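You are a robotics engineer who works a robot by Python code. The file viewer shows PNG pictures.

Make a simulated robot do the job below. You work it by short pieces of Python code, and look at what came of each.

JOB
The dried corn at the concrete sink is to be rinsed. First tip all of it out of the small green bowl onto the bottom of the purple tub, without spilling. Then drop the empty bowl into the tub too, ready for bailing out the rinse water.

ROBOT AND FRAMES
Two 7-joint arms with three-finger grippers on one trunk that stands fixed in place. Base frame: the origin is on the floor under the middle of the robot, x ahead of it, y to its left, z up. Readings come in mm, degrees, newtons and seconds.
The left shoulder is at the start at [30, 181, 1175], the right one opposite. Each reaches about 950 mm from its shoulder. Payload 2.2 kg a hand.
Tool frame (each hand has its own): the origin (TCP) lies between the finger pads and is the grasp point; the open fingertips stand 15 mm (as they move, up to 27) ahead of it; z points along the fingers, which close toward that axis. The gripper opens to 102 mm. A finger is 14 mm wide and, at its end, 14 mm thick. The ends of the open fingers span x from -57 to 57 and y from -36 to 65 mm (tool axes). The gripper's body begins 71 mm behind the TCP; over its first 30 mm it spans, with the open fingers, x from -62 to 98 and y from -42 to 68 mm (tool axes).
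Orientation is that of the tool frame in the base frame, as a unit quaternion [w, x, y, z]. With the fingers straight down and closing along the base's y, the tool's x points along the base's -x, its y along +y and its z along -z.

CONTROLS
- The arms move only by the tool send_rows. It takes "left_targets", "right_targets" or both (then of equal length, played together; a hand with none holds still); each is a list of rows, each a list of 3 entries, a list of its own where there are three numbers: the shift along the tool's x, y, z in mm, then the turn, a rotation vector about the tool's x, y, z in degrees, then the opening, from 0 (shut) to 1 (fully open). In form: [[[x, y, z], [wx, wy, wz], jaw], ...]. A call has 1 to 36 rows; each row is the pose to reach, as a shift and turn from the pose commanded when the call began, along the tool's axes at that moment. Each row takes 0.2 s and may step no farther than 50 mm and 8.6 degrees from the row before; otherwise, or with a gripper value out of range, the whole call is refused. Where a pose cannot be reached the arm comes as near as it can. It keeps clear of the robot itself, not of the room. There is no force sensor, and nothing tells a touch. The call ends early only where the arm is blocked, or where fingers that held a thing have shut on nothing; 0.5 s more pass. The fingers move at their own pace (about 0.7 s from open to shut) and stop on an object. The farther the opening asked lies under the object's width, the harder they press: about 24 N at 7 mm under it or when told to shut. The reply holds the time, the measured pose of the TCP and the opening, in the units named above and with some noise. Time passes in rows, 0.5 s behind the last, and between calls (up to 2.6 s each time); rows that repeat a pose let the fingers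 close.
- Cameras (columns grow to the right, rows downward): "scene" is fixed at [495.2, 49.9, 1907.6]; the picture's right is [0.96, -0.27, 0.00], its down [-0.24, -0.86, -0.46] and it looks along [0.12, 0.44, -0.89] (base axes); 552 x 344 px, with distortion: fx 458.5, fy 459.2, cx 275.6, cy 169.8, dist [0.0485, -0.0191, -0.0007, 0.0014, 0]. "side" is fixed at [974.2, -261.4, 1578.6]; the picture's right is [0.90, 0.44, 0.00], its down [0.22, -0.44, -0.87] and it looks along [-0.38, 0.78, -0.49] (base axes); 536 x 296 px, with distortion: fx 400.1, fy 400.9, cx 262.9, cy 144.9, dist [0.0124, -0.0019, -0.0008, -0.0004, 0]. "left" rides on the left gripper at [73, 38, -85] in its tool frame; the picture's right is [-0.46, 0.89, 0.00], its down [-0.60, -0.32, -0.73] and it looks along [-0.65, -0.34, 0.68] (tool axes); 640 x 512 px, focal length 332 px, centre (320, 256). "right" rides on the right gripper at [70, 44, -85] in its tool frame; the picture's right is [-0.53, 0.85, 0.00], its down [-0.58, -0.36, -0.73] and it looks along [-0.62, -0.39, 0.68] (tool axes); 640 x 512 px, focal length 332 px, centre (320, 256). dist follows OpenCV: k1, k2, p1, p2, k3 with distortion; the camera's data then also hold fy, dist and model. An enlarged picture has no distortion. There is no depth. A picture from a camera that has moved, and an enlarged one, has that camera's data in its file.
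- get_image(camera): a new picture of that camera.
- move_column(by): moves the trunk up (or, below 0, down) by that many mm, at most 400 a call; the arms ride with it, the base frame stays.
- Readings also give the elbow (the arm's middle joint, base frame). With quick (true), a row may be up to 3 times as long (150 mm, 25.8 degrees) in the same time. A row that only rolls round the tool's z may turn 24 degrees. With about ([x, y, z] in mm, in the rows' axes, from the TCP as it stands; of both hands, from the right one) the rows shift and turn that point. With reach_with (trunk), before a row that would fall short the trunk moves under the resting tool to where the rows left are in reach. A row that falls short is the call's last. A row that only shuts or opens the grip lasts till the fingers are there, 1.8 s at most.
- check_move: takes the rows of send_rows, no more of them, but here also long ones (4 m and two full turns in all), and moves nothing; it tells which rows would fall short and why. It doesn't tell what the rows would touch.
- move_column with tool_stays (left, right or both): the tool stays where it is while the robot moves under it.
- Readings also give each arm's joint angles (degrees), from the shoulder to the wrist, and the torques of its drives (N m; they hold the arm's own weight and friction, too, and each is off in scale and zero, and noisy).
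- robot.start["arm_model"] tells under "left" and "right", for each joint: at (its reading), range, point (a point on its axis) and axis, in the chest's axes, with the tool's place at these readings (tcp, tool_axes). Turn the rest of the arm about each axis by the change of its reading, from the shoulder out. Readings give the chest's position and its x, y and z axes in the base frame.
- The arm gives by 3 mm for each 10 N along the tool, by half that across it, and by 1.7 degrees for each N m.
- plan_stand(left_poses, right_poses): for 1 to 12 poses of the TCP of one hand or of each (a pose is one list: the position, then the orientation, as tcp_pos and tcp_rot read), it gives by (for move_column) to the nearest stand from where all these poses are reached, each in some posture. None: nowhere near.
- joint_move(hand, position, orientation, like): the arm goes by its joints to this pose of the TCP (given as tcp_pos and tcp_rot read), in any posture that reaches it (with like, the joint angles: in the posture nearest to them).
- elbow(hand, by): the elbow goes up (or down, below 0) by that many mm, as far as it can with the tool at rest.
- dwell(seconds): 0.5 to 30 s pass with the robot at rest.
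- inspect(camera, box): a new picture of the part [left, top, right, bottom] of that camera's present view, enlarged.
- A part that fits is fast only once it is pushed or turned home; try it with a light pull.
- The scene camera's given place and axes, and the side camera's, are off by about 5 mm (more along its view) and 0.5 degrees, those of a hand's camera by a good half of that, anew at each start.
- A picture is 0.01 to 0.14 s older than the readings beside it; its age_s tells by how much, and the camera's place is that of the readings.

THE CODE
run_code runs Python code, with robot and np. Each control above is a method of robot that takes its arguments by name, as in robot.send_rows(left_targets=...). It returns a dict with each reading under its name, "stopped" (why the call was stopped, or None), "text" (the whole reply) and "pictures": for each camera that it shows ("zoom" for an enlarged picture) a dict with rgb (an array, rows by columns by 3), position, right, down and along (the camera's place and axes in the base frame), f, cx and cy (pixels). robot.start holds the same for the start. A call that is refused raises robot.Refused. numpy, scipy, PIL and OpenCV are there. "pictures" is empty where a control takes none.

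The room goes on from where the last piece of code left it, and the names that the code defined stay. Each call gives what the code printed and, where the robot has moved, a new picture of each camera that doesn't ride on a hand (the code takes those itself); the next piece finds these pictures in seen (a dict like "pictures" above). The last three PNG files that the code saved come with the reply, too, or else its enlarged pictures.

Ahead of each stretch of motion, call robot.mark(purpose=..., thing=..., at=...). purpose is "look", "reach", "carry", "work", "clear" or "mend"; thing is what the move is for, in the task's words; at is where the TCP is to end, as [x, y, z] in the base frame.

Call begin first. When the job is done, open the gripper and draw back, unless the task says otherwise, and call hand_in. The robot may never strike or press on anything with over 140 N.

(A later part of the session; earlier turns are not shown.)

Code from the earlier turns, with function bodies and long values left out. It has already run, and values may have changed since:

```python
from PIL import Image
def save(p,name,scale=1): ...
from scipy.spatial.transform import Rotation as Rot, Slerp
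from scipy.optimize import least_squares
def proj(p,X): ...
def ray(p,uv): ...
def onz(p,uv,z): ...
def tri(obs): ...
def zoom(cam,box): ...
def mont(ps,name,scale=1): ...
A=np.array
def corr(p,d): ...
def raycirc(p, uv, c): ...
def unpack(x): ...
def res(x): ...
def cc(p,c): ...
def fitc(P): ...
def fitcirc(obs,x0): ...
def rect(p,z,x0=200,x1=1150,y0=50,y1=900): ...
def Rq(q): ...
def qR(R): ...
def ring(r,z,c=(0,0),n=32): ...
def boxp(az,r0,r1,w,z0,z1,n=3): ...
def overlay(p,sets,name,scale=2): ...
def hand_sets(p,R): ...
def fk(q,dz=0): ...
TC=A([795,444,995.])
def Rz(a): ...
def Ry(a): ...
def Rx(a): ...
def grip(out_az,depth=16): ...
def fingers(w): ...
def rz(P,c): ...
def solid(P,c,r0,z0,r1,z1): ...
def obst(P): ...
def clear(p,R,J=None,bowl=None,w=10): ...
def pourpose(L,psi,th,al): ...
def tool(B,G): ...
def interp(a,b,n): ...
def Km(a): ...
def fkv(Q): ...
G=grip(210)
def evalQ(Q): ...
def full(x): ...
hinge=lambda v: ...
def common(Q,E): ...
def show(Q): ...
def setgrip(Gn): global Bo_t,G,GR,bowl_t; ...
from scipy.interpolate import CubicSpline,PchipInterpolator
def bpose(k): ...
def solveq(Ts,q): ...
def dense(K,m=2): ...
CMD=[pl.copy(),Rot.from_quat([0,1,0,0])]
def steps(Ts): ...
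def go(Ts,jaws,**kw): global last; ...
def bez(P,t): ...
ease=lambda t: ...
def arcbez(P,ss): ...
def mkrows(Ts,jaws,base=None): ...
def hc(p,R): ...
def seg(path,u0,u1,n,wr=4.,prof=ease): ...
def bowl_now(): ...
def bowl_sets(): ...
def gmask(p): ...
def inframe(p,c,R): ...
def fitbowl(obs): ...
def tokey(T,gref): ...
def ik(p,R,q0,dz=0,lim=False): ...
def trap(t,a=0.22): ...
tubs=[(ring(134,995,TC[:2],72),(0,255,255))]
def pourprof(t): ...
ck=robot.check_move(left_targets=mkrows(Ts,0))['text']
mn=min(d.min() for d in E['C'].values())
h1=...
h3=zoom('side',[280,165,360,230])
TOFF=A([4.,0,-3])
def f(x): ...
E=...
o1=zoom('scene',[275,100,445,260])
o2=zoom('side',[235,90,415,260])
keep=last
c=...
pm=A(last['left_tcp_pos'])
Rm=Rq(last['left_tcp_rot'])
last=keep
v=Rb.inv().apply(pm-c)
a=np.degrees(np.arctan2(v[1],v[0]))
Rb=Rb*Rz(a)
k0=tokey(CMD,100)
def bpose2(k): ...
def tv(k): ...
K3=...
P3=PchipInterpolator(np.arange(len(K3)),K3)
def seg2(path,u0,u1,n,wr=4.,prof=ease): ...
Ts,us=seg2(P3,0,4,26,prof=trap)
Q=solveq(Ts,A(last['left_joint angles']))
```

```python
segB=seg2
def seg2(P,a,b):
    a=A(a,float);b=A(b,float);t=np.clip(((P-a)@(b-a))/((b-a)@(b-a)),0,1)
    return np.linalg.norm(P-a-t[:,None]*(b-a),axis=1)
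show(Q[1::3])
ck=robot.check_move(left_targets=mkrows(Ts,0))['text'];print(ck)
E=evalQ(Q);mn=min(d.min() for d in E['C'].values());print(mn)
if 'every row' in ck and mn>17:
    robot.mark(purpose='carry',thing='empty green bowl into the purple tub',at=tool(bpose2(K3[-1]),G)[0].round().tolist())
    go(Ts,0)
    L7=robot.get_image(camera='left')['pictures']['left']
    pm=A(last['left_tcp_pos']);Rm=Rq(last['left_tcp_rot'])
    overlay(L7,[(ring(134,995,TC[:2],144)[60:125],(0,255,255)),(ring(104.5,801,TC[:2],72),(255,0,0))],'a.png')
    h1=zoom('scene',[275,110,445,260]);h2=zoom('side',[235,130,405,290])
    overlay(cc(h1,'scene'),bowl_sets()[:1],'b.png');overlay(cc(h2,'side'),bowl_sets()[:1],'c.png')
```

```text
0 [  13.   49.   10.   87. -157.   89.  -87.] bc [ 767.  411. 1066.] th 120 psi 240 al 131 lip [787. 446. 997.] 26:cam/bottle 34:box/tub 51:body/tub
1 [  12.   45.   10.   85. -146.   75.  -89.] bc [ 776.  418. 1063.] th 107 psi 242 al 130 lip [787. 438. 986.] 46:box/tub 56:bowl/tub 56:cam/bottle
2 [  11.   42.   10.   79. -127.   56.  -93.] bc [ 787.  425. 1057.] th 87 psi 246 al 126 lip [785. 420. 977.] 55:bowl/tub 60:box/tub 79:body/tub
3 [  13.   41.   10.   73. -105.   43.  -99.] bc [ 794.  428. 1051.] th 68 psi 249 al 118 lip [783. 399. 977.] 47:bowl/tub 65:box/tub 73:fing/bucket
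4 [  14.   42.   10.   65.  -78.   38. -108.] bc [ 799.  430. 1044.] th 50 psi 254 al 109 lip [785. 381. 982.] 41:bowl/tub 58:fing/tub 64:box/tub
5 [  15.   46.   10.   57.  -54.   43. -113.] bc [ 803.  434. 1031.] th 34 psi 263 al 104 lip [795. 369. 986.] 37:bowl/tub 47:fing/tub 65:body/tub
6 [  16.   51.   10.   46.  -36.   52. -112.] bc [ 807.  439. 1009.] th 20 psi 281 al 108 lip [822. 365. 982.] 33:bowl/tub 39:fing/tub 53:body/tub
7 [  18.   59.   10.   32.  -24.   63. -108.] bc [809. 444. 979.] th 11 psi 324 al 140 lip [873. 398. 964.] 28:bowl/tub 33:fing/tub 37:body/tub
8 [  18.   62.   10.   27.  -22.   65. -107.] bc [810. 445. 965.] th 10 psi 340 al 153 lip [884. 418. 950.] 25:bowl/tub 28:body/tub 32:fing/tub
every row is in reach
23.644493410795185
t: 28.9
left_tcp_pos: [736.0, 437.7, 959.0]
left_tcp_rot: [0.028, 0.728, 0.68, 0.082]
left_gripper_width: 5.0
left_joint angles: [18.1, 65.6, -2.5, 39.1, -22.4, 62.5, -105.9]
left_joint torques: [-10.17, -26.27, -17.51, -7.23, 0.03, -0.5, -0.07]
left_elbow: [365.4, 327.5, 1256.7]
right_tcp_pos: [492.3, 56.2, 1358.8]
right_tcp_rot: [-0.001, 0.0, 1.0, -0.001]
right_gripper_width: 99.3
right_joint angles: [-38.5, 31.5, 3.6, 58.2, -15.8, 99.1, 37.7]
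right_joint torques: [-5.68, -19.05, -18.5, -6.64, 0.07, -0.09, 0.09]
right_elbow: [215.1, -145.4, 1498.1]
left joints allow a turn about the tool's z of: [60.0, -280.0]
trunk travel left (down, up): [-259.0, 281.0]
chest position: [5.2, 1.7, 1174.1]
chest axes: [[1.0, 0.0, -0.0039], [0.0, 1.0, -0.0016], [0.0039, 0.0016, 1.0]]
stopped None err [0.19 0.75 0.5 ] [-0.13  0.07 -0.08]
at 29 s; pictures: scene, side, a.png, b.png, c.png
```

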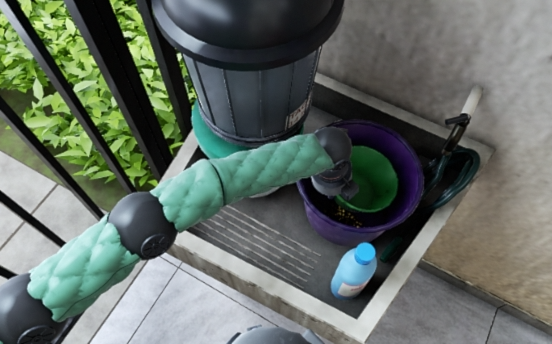

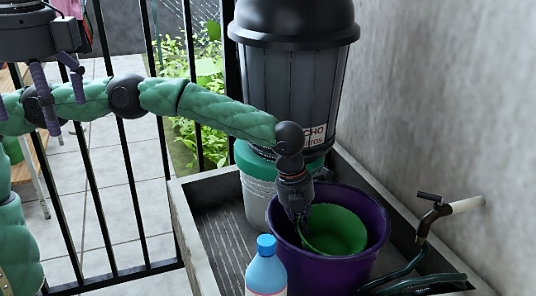

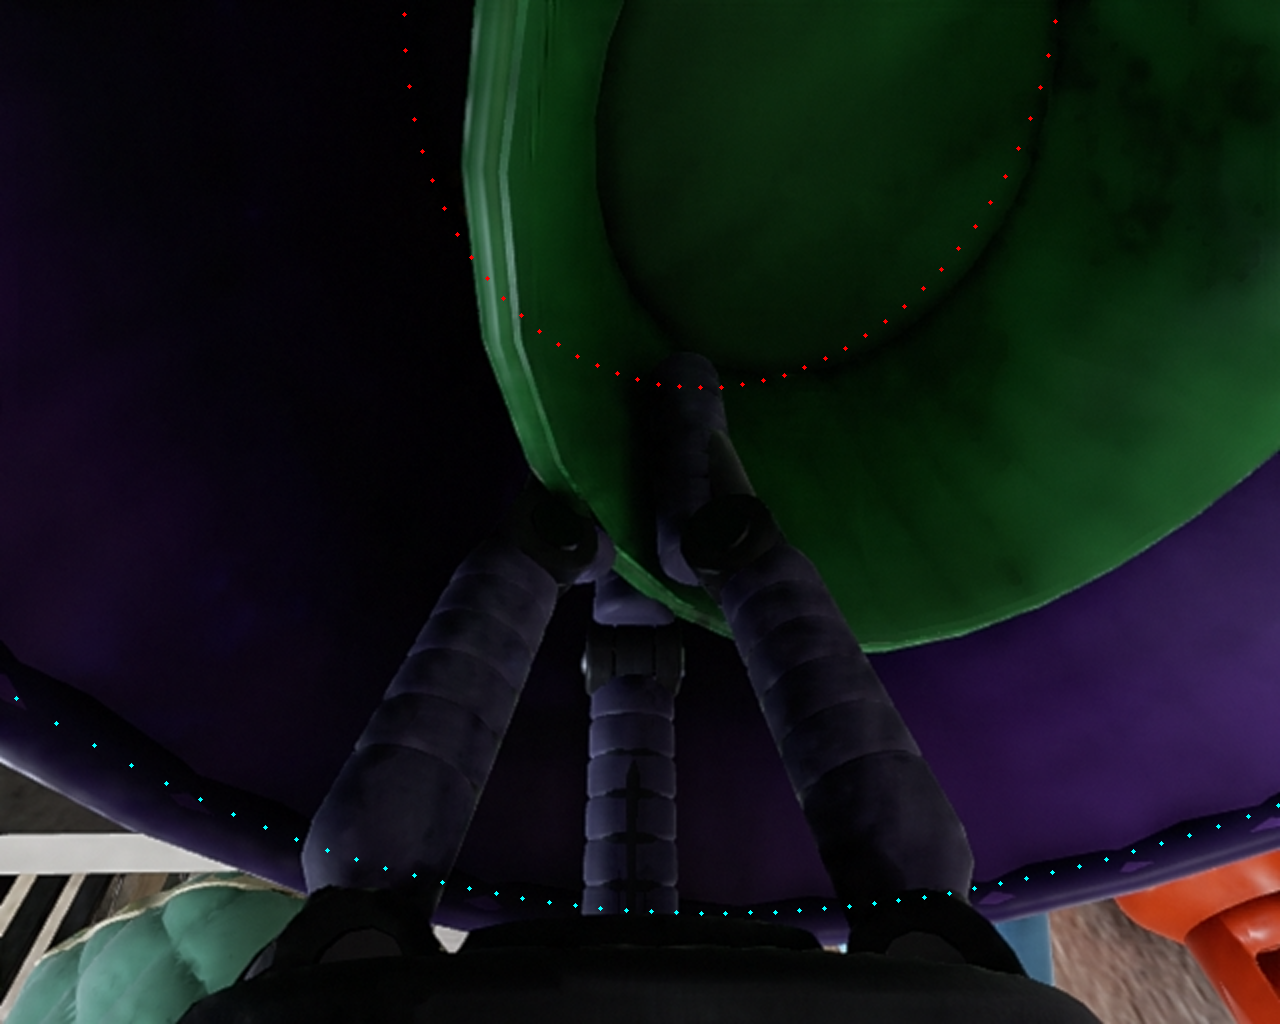

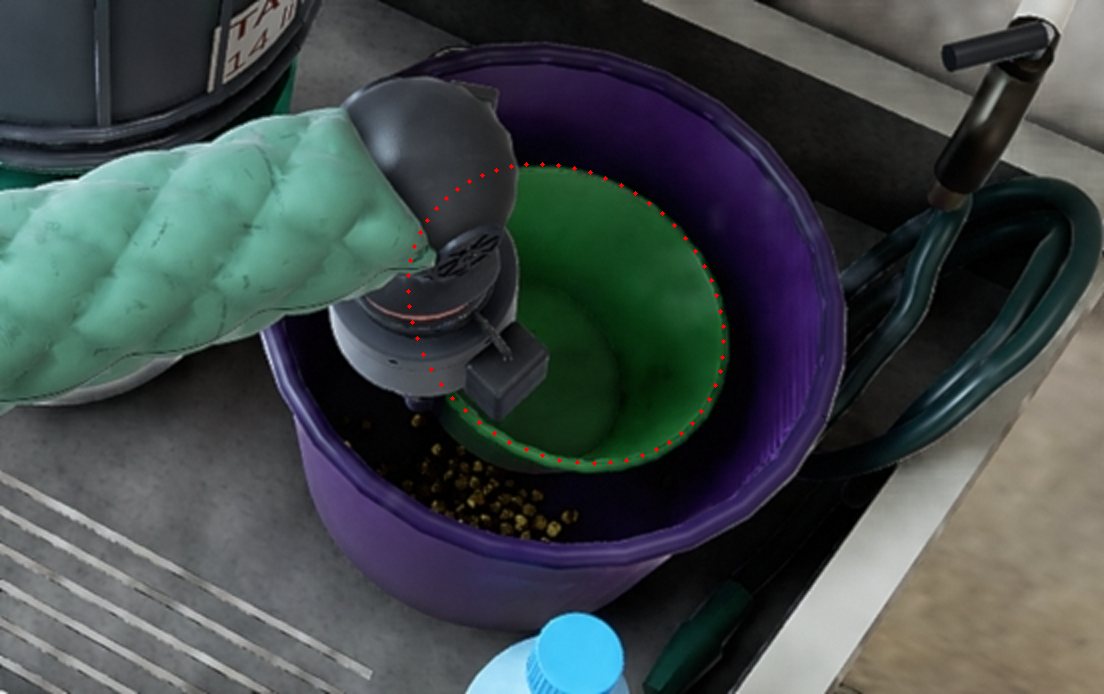

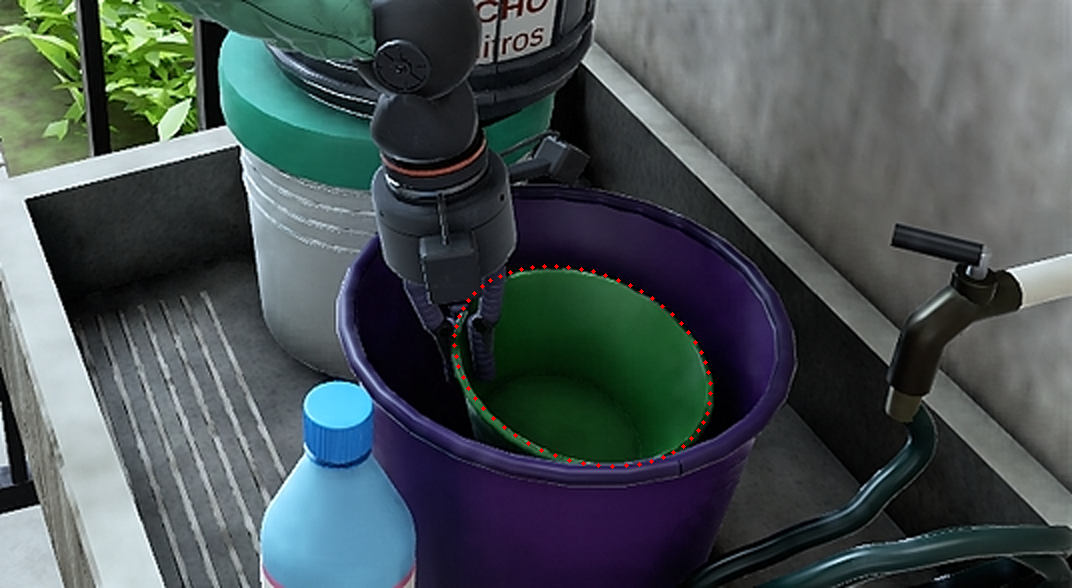

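```python
Q3=-2
Ts,us=segB(P3,4,5,7);print(steps(Ts).max(0))
Q=solveq(Ts,A(last['left_joint angles']));show(Q[-2:]);print(clear(*Ts[-1],None,None,58)[:4])
ck=robot.check_move(left_targets=mkrows(Ts,0))['text'];print(ck)
E=evalQ(Q);mn=min(d.min() for d in E['C'].values());print(mn)
if 'every row' in ck and mn>8:
    go(Ts,0)
    if last['stopped'] is None and np.linalg.norm(A(last['left_tcp_pos'])-Ts[-1][0])<4:
        robot.mark(purpose='clear',thing='empty green bowl in the purple tub',at=[590,340,1150])
        go([Ts[-1]],0.58)
    L8=robot.get_image(camera='left')['pictures']['left']
    Image.fromarray((255*(L8['rgb']/255.)**0.6).astype(np.uint8)).resize((1280,1024)).save('a.png')
    h1=zoom('scene',[275,110,445,260]);h2=zoom('side',[235,130,405,290])
    overlay(cc(h1,'scene'),tubs,'b.png');overlay(cc(h2,'side'),tubs,'c.png')
```

```text
[14.65  1.45]
0 [  21.   73.   -2.   32.  -18.   62. -106.] bc [811. 446. 902.] th 10 psi 5 al 175 lip [889. 453. 889.] 12:body/tub 17:bowl/tub 22:bowl/floor
1 [  21.   74.   -2.   31.  -18.   62. -106.] bc [811. 446. 899.] th 10 psi 5 al 175 lip [889. 453. 885.] 11:body/tub 16:bowl/tub 18:bowl/floor
[(11, 'body', 'tub'), (12, 'fing', 'tub'), (29, 'cam', 'tub'), (40, 'box', 'tub')]
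every row is in reach
10.929626214903223
t: 31.4
left_tcp_pos: [736.4, 432.9, 893.2]
left_tcp_rot: [0.048, 0.707, 0.703, 0.061]
left_gripper_width: 5.0
left_joint angles: [20.4, 72.6, -2.4, 34.1, -18.7, 60.7, -105.4]
left_joint torques: [-9.49, -26.37, -17.25, -7.15, 0.25, -0.52, -0.13]
left_elbow: [377.0, 329.3, 1212.1]
right_tcp_pos: [492.3, 56.2, 1358.8]
right_tcp_rot: [-0.001, 0.0, 1.0, -0.001]
right_gripper_width: 99.3
right_joint angles: [-38.5, 31.5, 3.6, 58.2, -15.8, 99.1, 37.7]
right_joint torques: [-5.62, -19.08, -18.38, -6.66, 0.05, -0.11, 0.1]
right_elbow: [215.1, -145.4, 1498.1]
left joints allow a turn about the tool's z of: [60.0, -280.0]
trunk travel left (down, up): [-259.0, 281.0]
chest position: [5.1, 1.8, 1174.1]
chest axes: [[1.0, 0.0, -0.0038], [0.0, 1.0, -0.0016], [0.0038, 0.0016, 1.0]]
stopped None err [-1.02 -0.31 -0.04] [ 0.19  0.11 -0.12]
t: 32.6
left_tcp_pos: [737.3, 431.5, 894.1]
left_tcp_rot: [0.049, 0.707, 0.703, 0.059]
left_gripper_width: 56.9
left_joint angles: [20.5, 73.2, -2.8, 33.3, -18.4, 61.3, -105.6]
left_joint torques: [-9.6, -25.55, -16.92, -6.61, 0.19, -0.34, -0.14]
left_elbow: [375.2, 329.3, 1206.8]
right_tcp_pos: [492.4, 56.1, 1358.8]
right_tcp_rot: [-0.001, 0.0, 1.0, -0.001]
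right_gripper_width: 99.3
right_joint angles: [-38.5, 31.5, 3.5, 58.2, -15.8, 99.1, 37.7]
right_joint torques: [-5.82, -19.34, -18.55, -6.51, 0.07, -0.12, 0.11]
right_elbow: [215.1, -145.4, 1498.1]
left joints allow a turn about the tool's z of: [60.0, -280.0]
trunk travel left (down, up): [-259.0, 281.0]
chest position: [5.1, 1.7, 1174.1]
chest axes: [[1.0, 0.0, -0.0039], [0.0, 1.0, -0.0015], [0.0039, 0.0015, 1.0]]
stopped None err [-0.12 -1.71  0.86] [-0.05  0.19 -0.14]
at 35 s; pictures: scene, side, a.png, b.png, c.png
```

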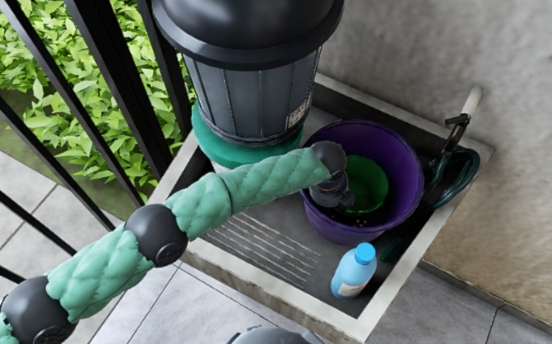

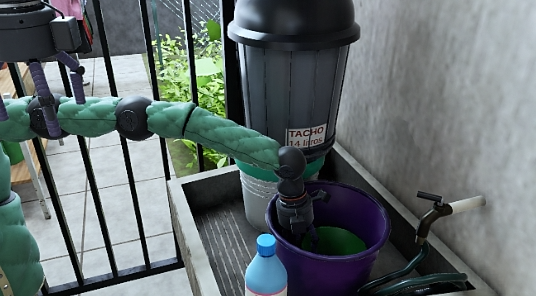

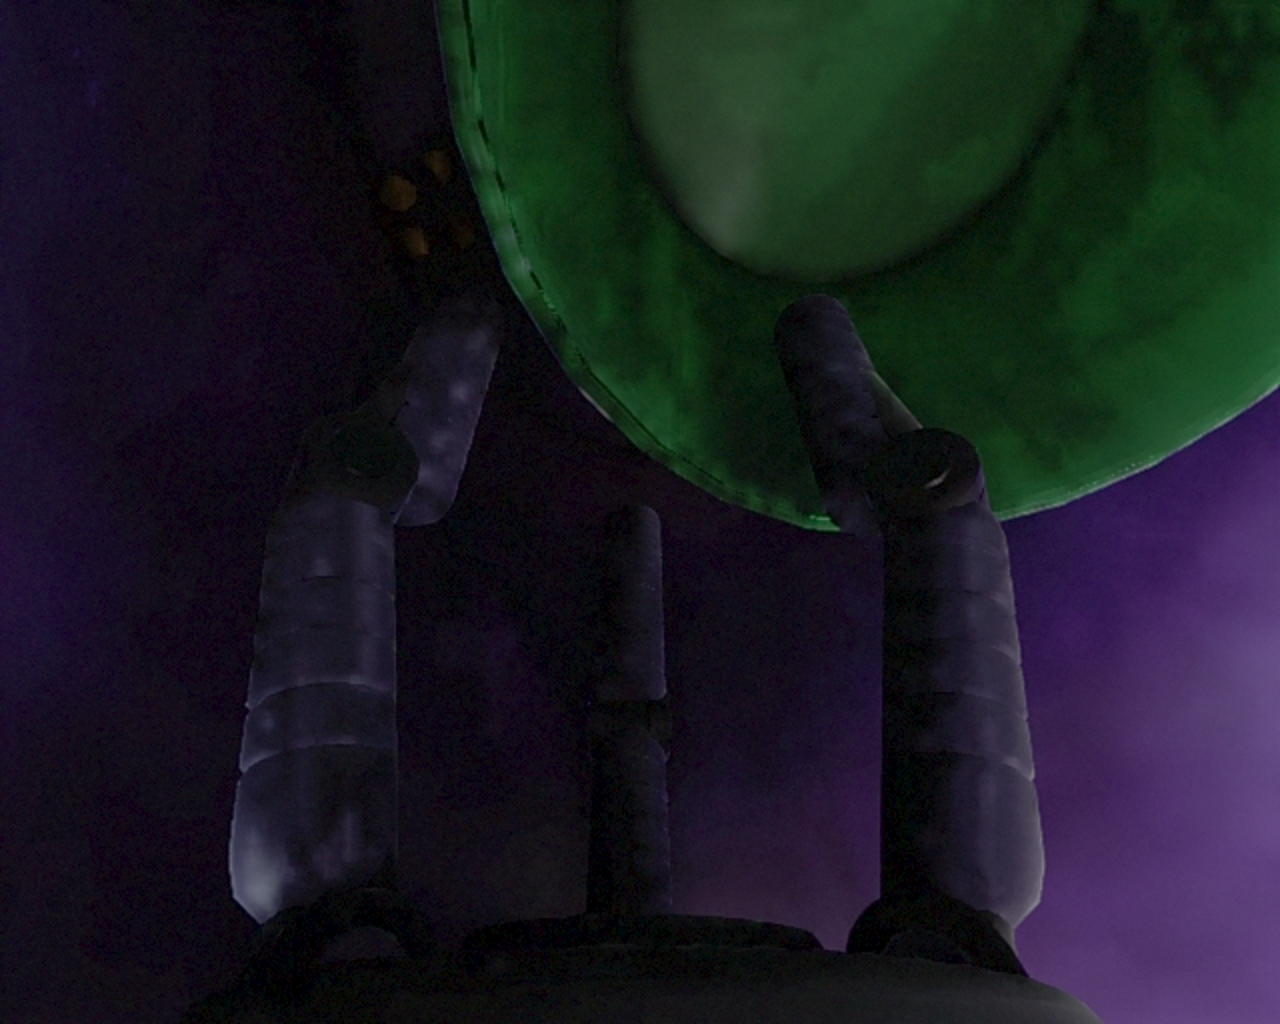

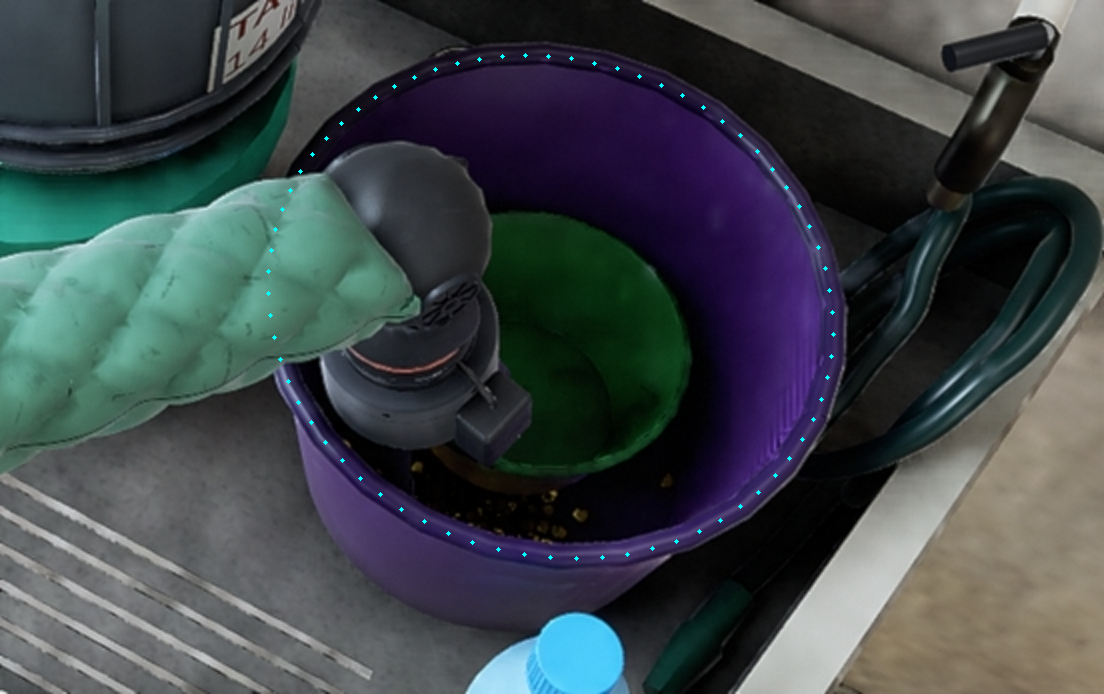

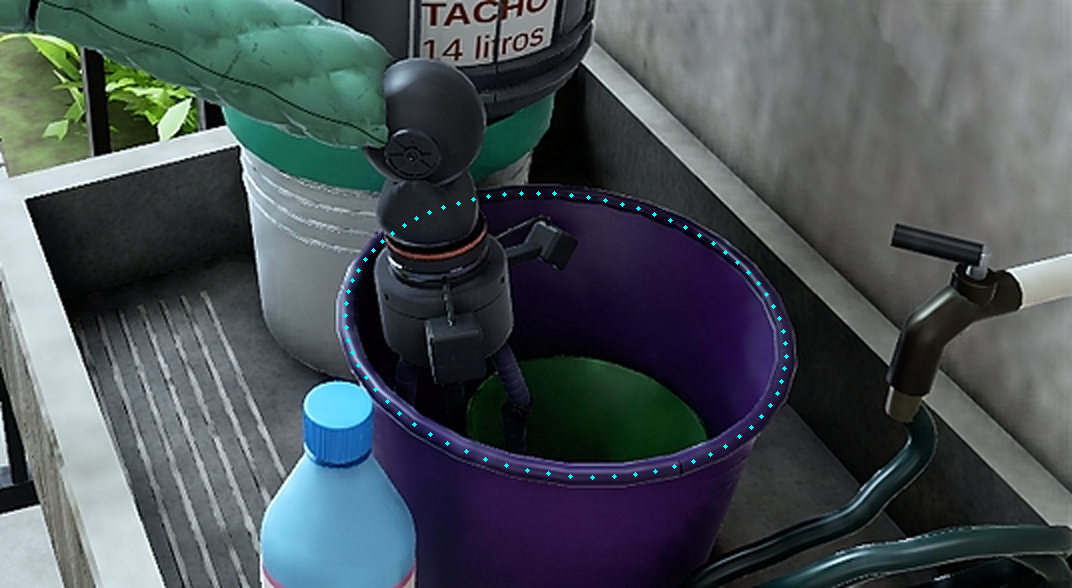

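```python
p0,R0c=CMD[0].copy(),CMD[1]
n=14;ss=ease(np.arange(1,n+1)/n)
Ts=[(p,R0c) for p in arcbez([p0,p0+[2,-8,150],A([725,385,1125]),A([590,340,1150])],ss)]
jw=np.interp([t[0][2] for t in Ts],[1060,1135],[0.58,1])
Q=solveq(Ts,A(last['left_joint angles']))
cl=[clear(*T,fk(q)[2]+TOFF,None,j*100)[:2] for T,q,j in zip(Ts,Q,jw)]
for T,q,c in zip(Ts,Q,cl): print(T[0].round(),q.round(),c)
print(steps(Ts).max(0))
ck=robot.check_move(left_targets=mkrows(Ts,jw))['text'];print(ck)
if 'every row' in ck and min(c[0][0] for c in cl)>8:
    go(Ts,jw)
    h1=zoom('scene',[285,110,435,255]);h2=zoom('scene',[120,90,500,344]);h3=zoom('side',[150,130,500,296])
    gam=lambda p,g:dict(p,rgb=(255*(p['rgb']/255.)**g).astype(np.uint8))
    save(gam(h1,0.6),'a.png',2);save(gam(h2,0.7),'b.png',2.5);save(gam(h3,0.7),'c.png',2.5)
```

```text
[737. 433. 898.] [  21.   73.   -2.   32.  -18.   62. -106.] [(12, 'body', 'tub'), (13, 'fing', 'tub')]
[738. 432. 910.] [  20.   72.   -2.   33.  -18.   63. -106.] [(12, 'body', 'tub'), (14, 'fing', 'tub')]
[737. 430. 931.] [  19.   70.   -2.   34.  -18.   64. -105.] [(15, 'body', 'tub'), (16, 'fing', 'tub')]
[737. 427. 959.] [  19.   67.   -2.   35.  -18.   65. -105.] [(17, 'fing', 'tub'), (27, 'body', 'tub')]
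[734. 422. 991.] [  17.   63.   -2.   38.  -18.   67. -104.] [(15, 'fing', 'tub'), (55, 'body', 'tub')]
[ 729.  414. 1027.] [  16.   59.   -2.   41.  -19.   68. -103.] [(19, 'fing', 'tub'), (61, 'arm', 'bin')]
[ 718.  403. 1062.] [  14.   54.   -2.   46.  -19.   68. -101.] [(33, 'fing', 'tub'), (57, 'arm', 'bin')]
[ 700.  389. 1093.] [ 13.  48.  -2.  54. -20.  68. -99.] [(59, 'arm', 'bin'), (61, 'cam', 'bin')]
[ 675.  375. 1117.] [ 11.  42.  -2.  63. -20.  66. -97.] [(60, 'cam', 'bin'), (68, 'arm', 'bin')]
[ 649.  362. 1132.] [ 10.  36.  -2.  71. -21.  64. -94.] [(62, 'cam', 'bin'), (80, 'arm', 'bin')]
[ 625.  353. 1141.] [  9.  31.  -2.  78. -21.  62. -93.] [(66, 'cam', 'bin'), (91, 'arm', 'bin')]
[ 606.  346. 1147.] [  9.  28.  -2.  83. -22.  61. -91.] [(71, 'cam', 'bin'), (100, 'arm', 'bin')]
[ 594.  341. 1149.] [  8.  26.  -2.  86. -22.  60. -91.] [(75, 'cam', 'bin'), (106, 'arm', 'bin')]
[ 590.  340. 1150.] [  8.  25.  -2.  87. -22.  60. -90.] [(76, 'cam', 'bin'), (108, 'arm', 'bin')]
[38.74  0.  ]
every row is in reach
t: 39.0
left_tcp_pos: [589.3, 338.5, 1151.4]
left_tcp_rot: [0.048, 0.707, 0.703, 0.061]
left_gripper_width: 99.6
left_joint angles: [8.0, 20.6, 7.0, 81.8, -22.4, 60.0, -90.3]
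left_joint torques: [-6.26, -16.24, -14.68, -6.89, 0.17, -0.22, -0.15]
left_elbow: [214.5, 314.9, 1470.8]
right_tcp_pos: [492.2, 56.2, 1358.8]
right_tcp_rot: [-0.001, 0.0, 1.0, -0.001]
right_gripper_width: 99.3
right_joint angles: [-38.5, 31.7, 3.5, 58.0, -15.8, 99.2, 37.6]
right_joint torques: [-5.61, -19.44, -18.38, -6.5, 0.04, -0.17, 0.08]
right_elbow: [217.1, -142.7, 1500.0]
left joints allow a turn about the tool's z of: [80.0, -260.0]
trunk travel left (down, up): [-259.0, 281.0]
chest position: [4.3, 1.4, 1174.1]
chest axes: [[1.0, 0.0, -0.0031], [0.0, 1.0, -0.0013], [0.0031, 0.0013, 1.0]]
stopped None err [-0.7 -1.5  1.4] [ 0.19  0.11 -0.12]
at 39 s; pictures: scene, side, a.png, b.png, c.png
```

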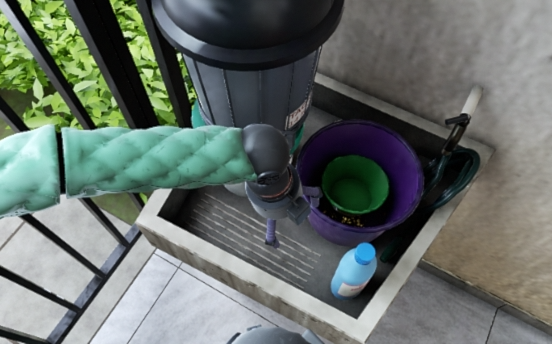

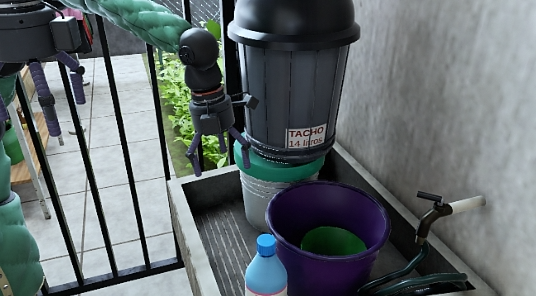

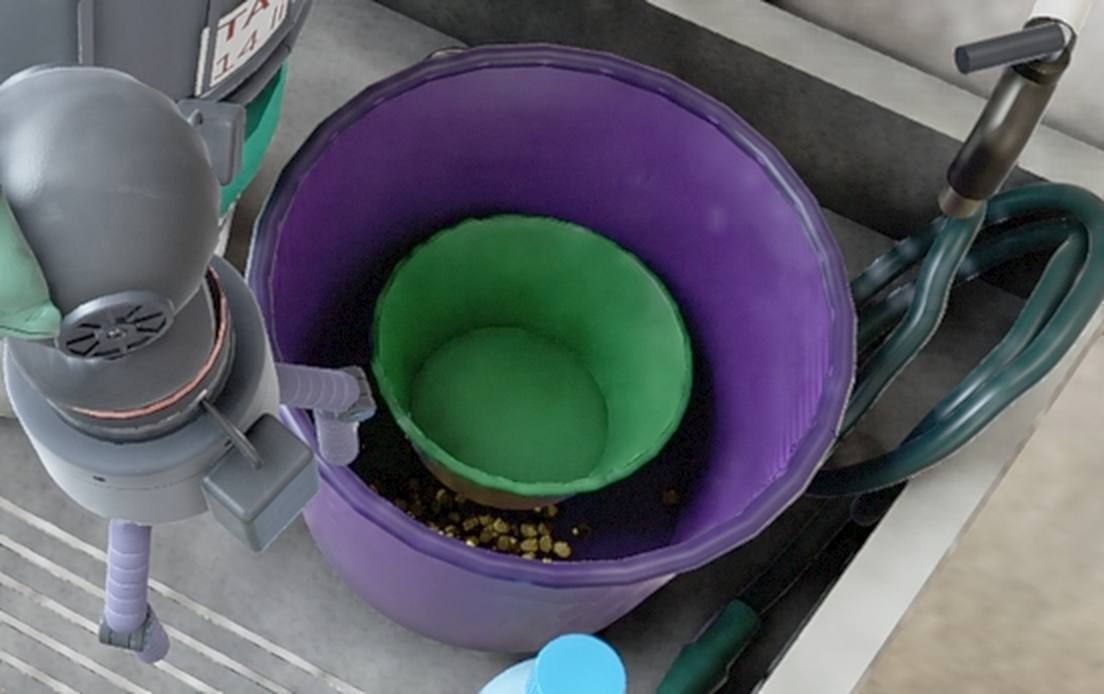

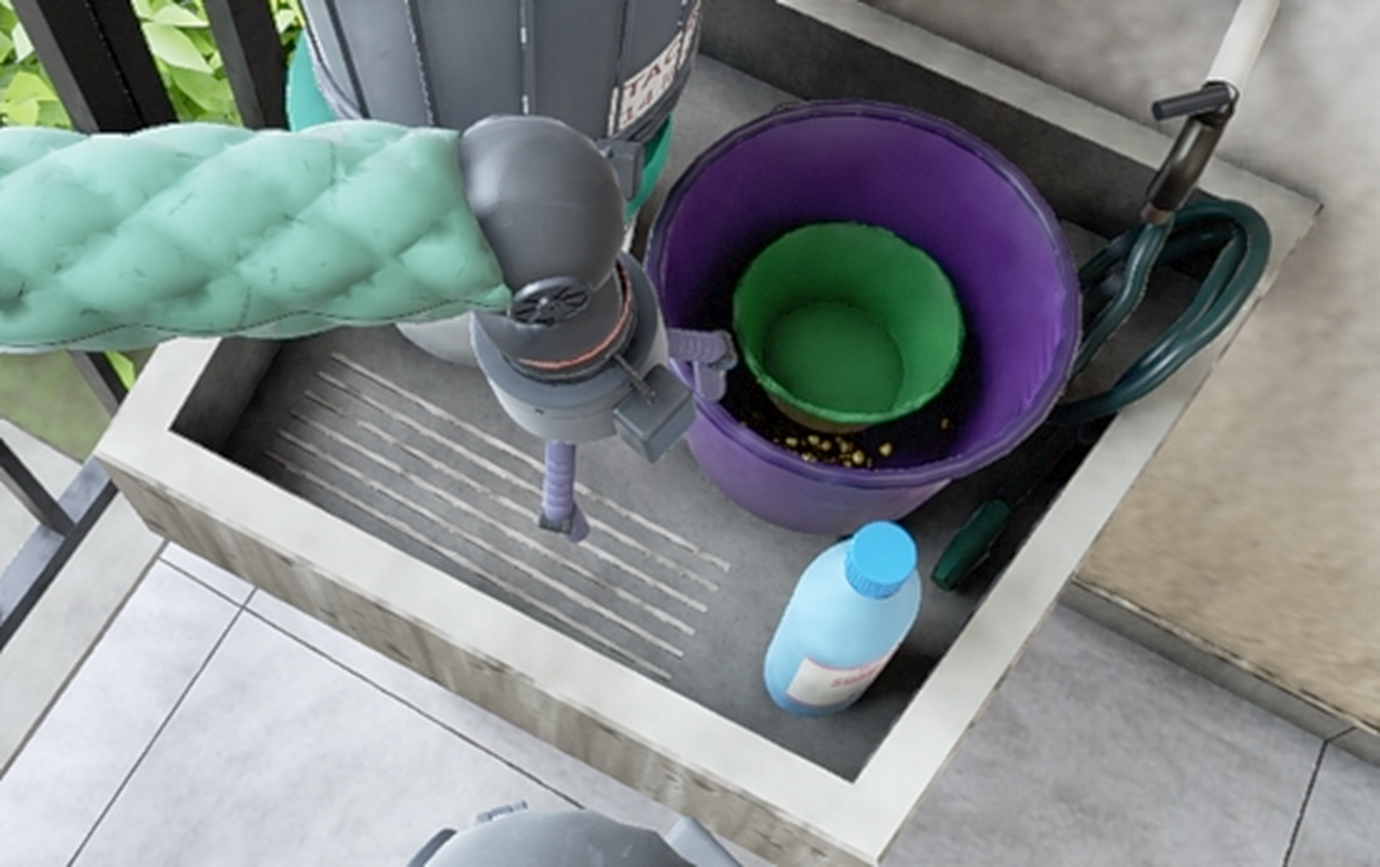

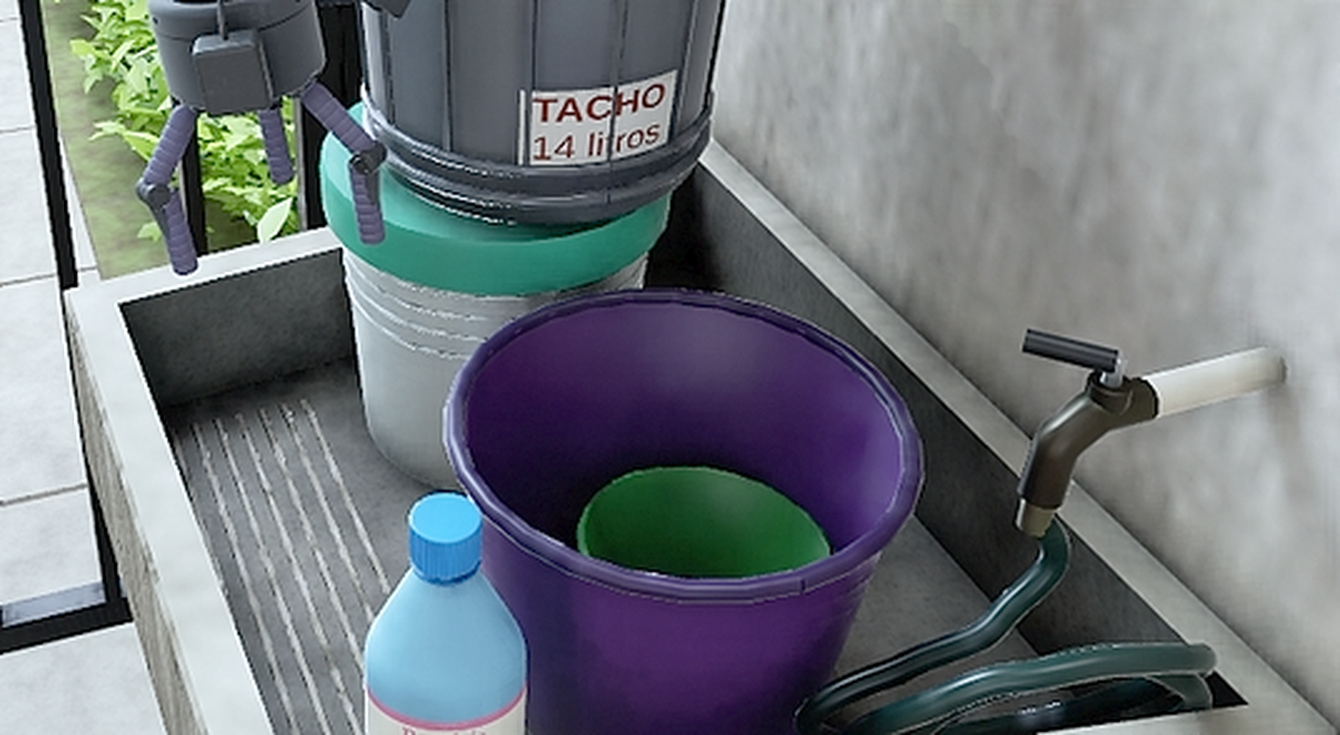

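Request:
hand_in()

```text
Handed in.
```

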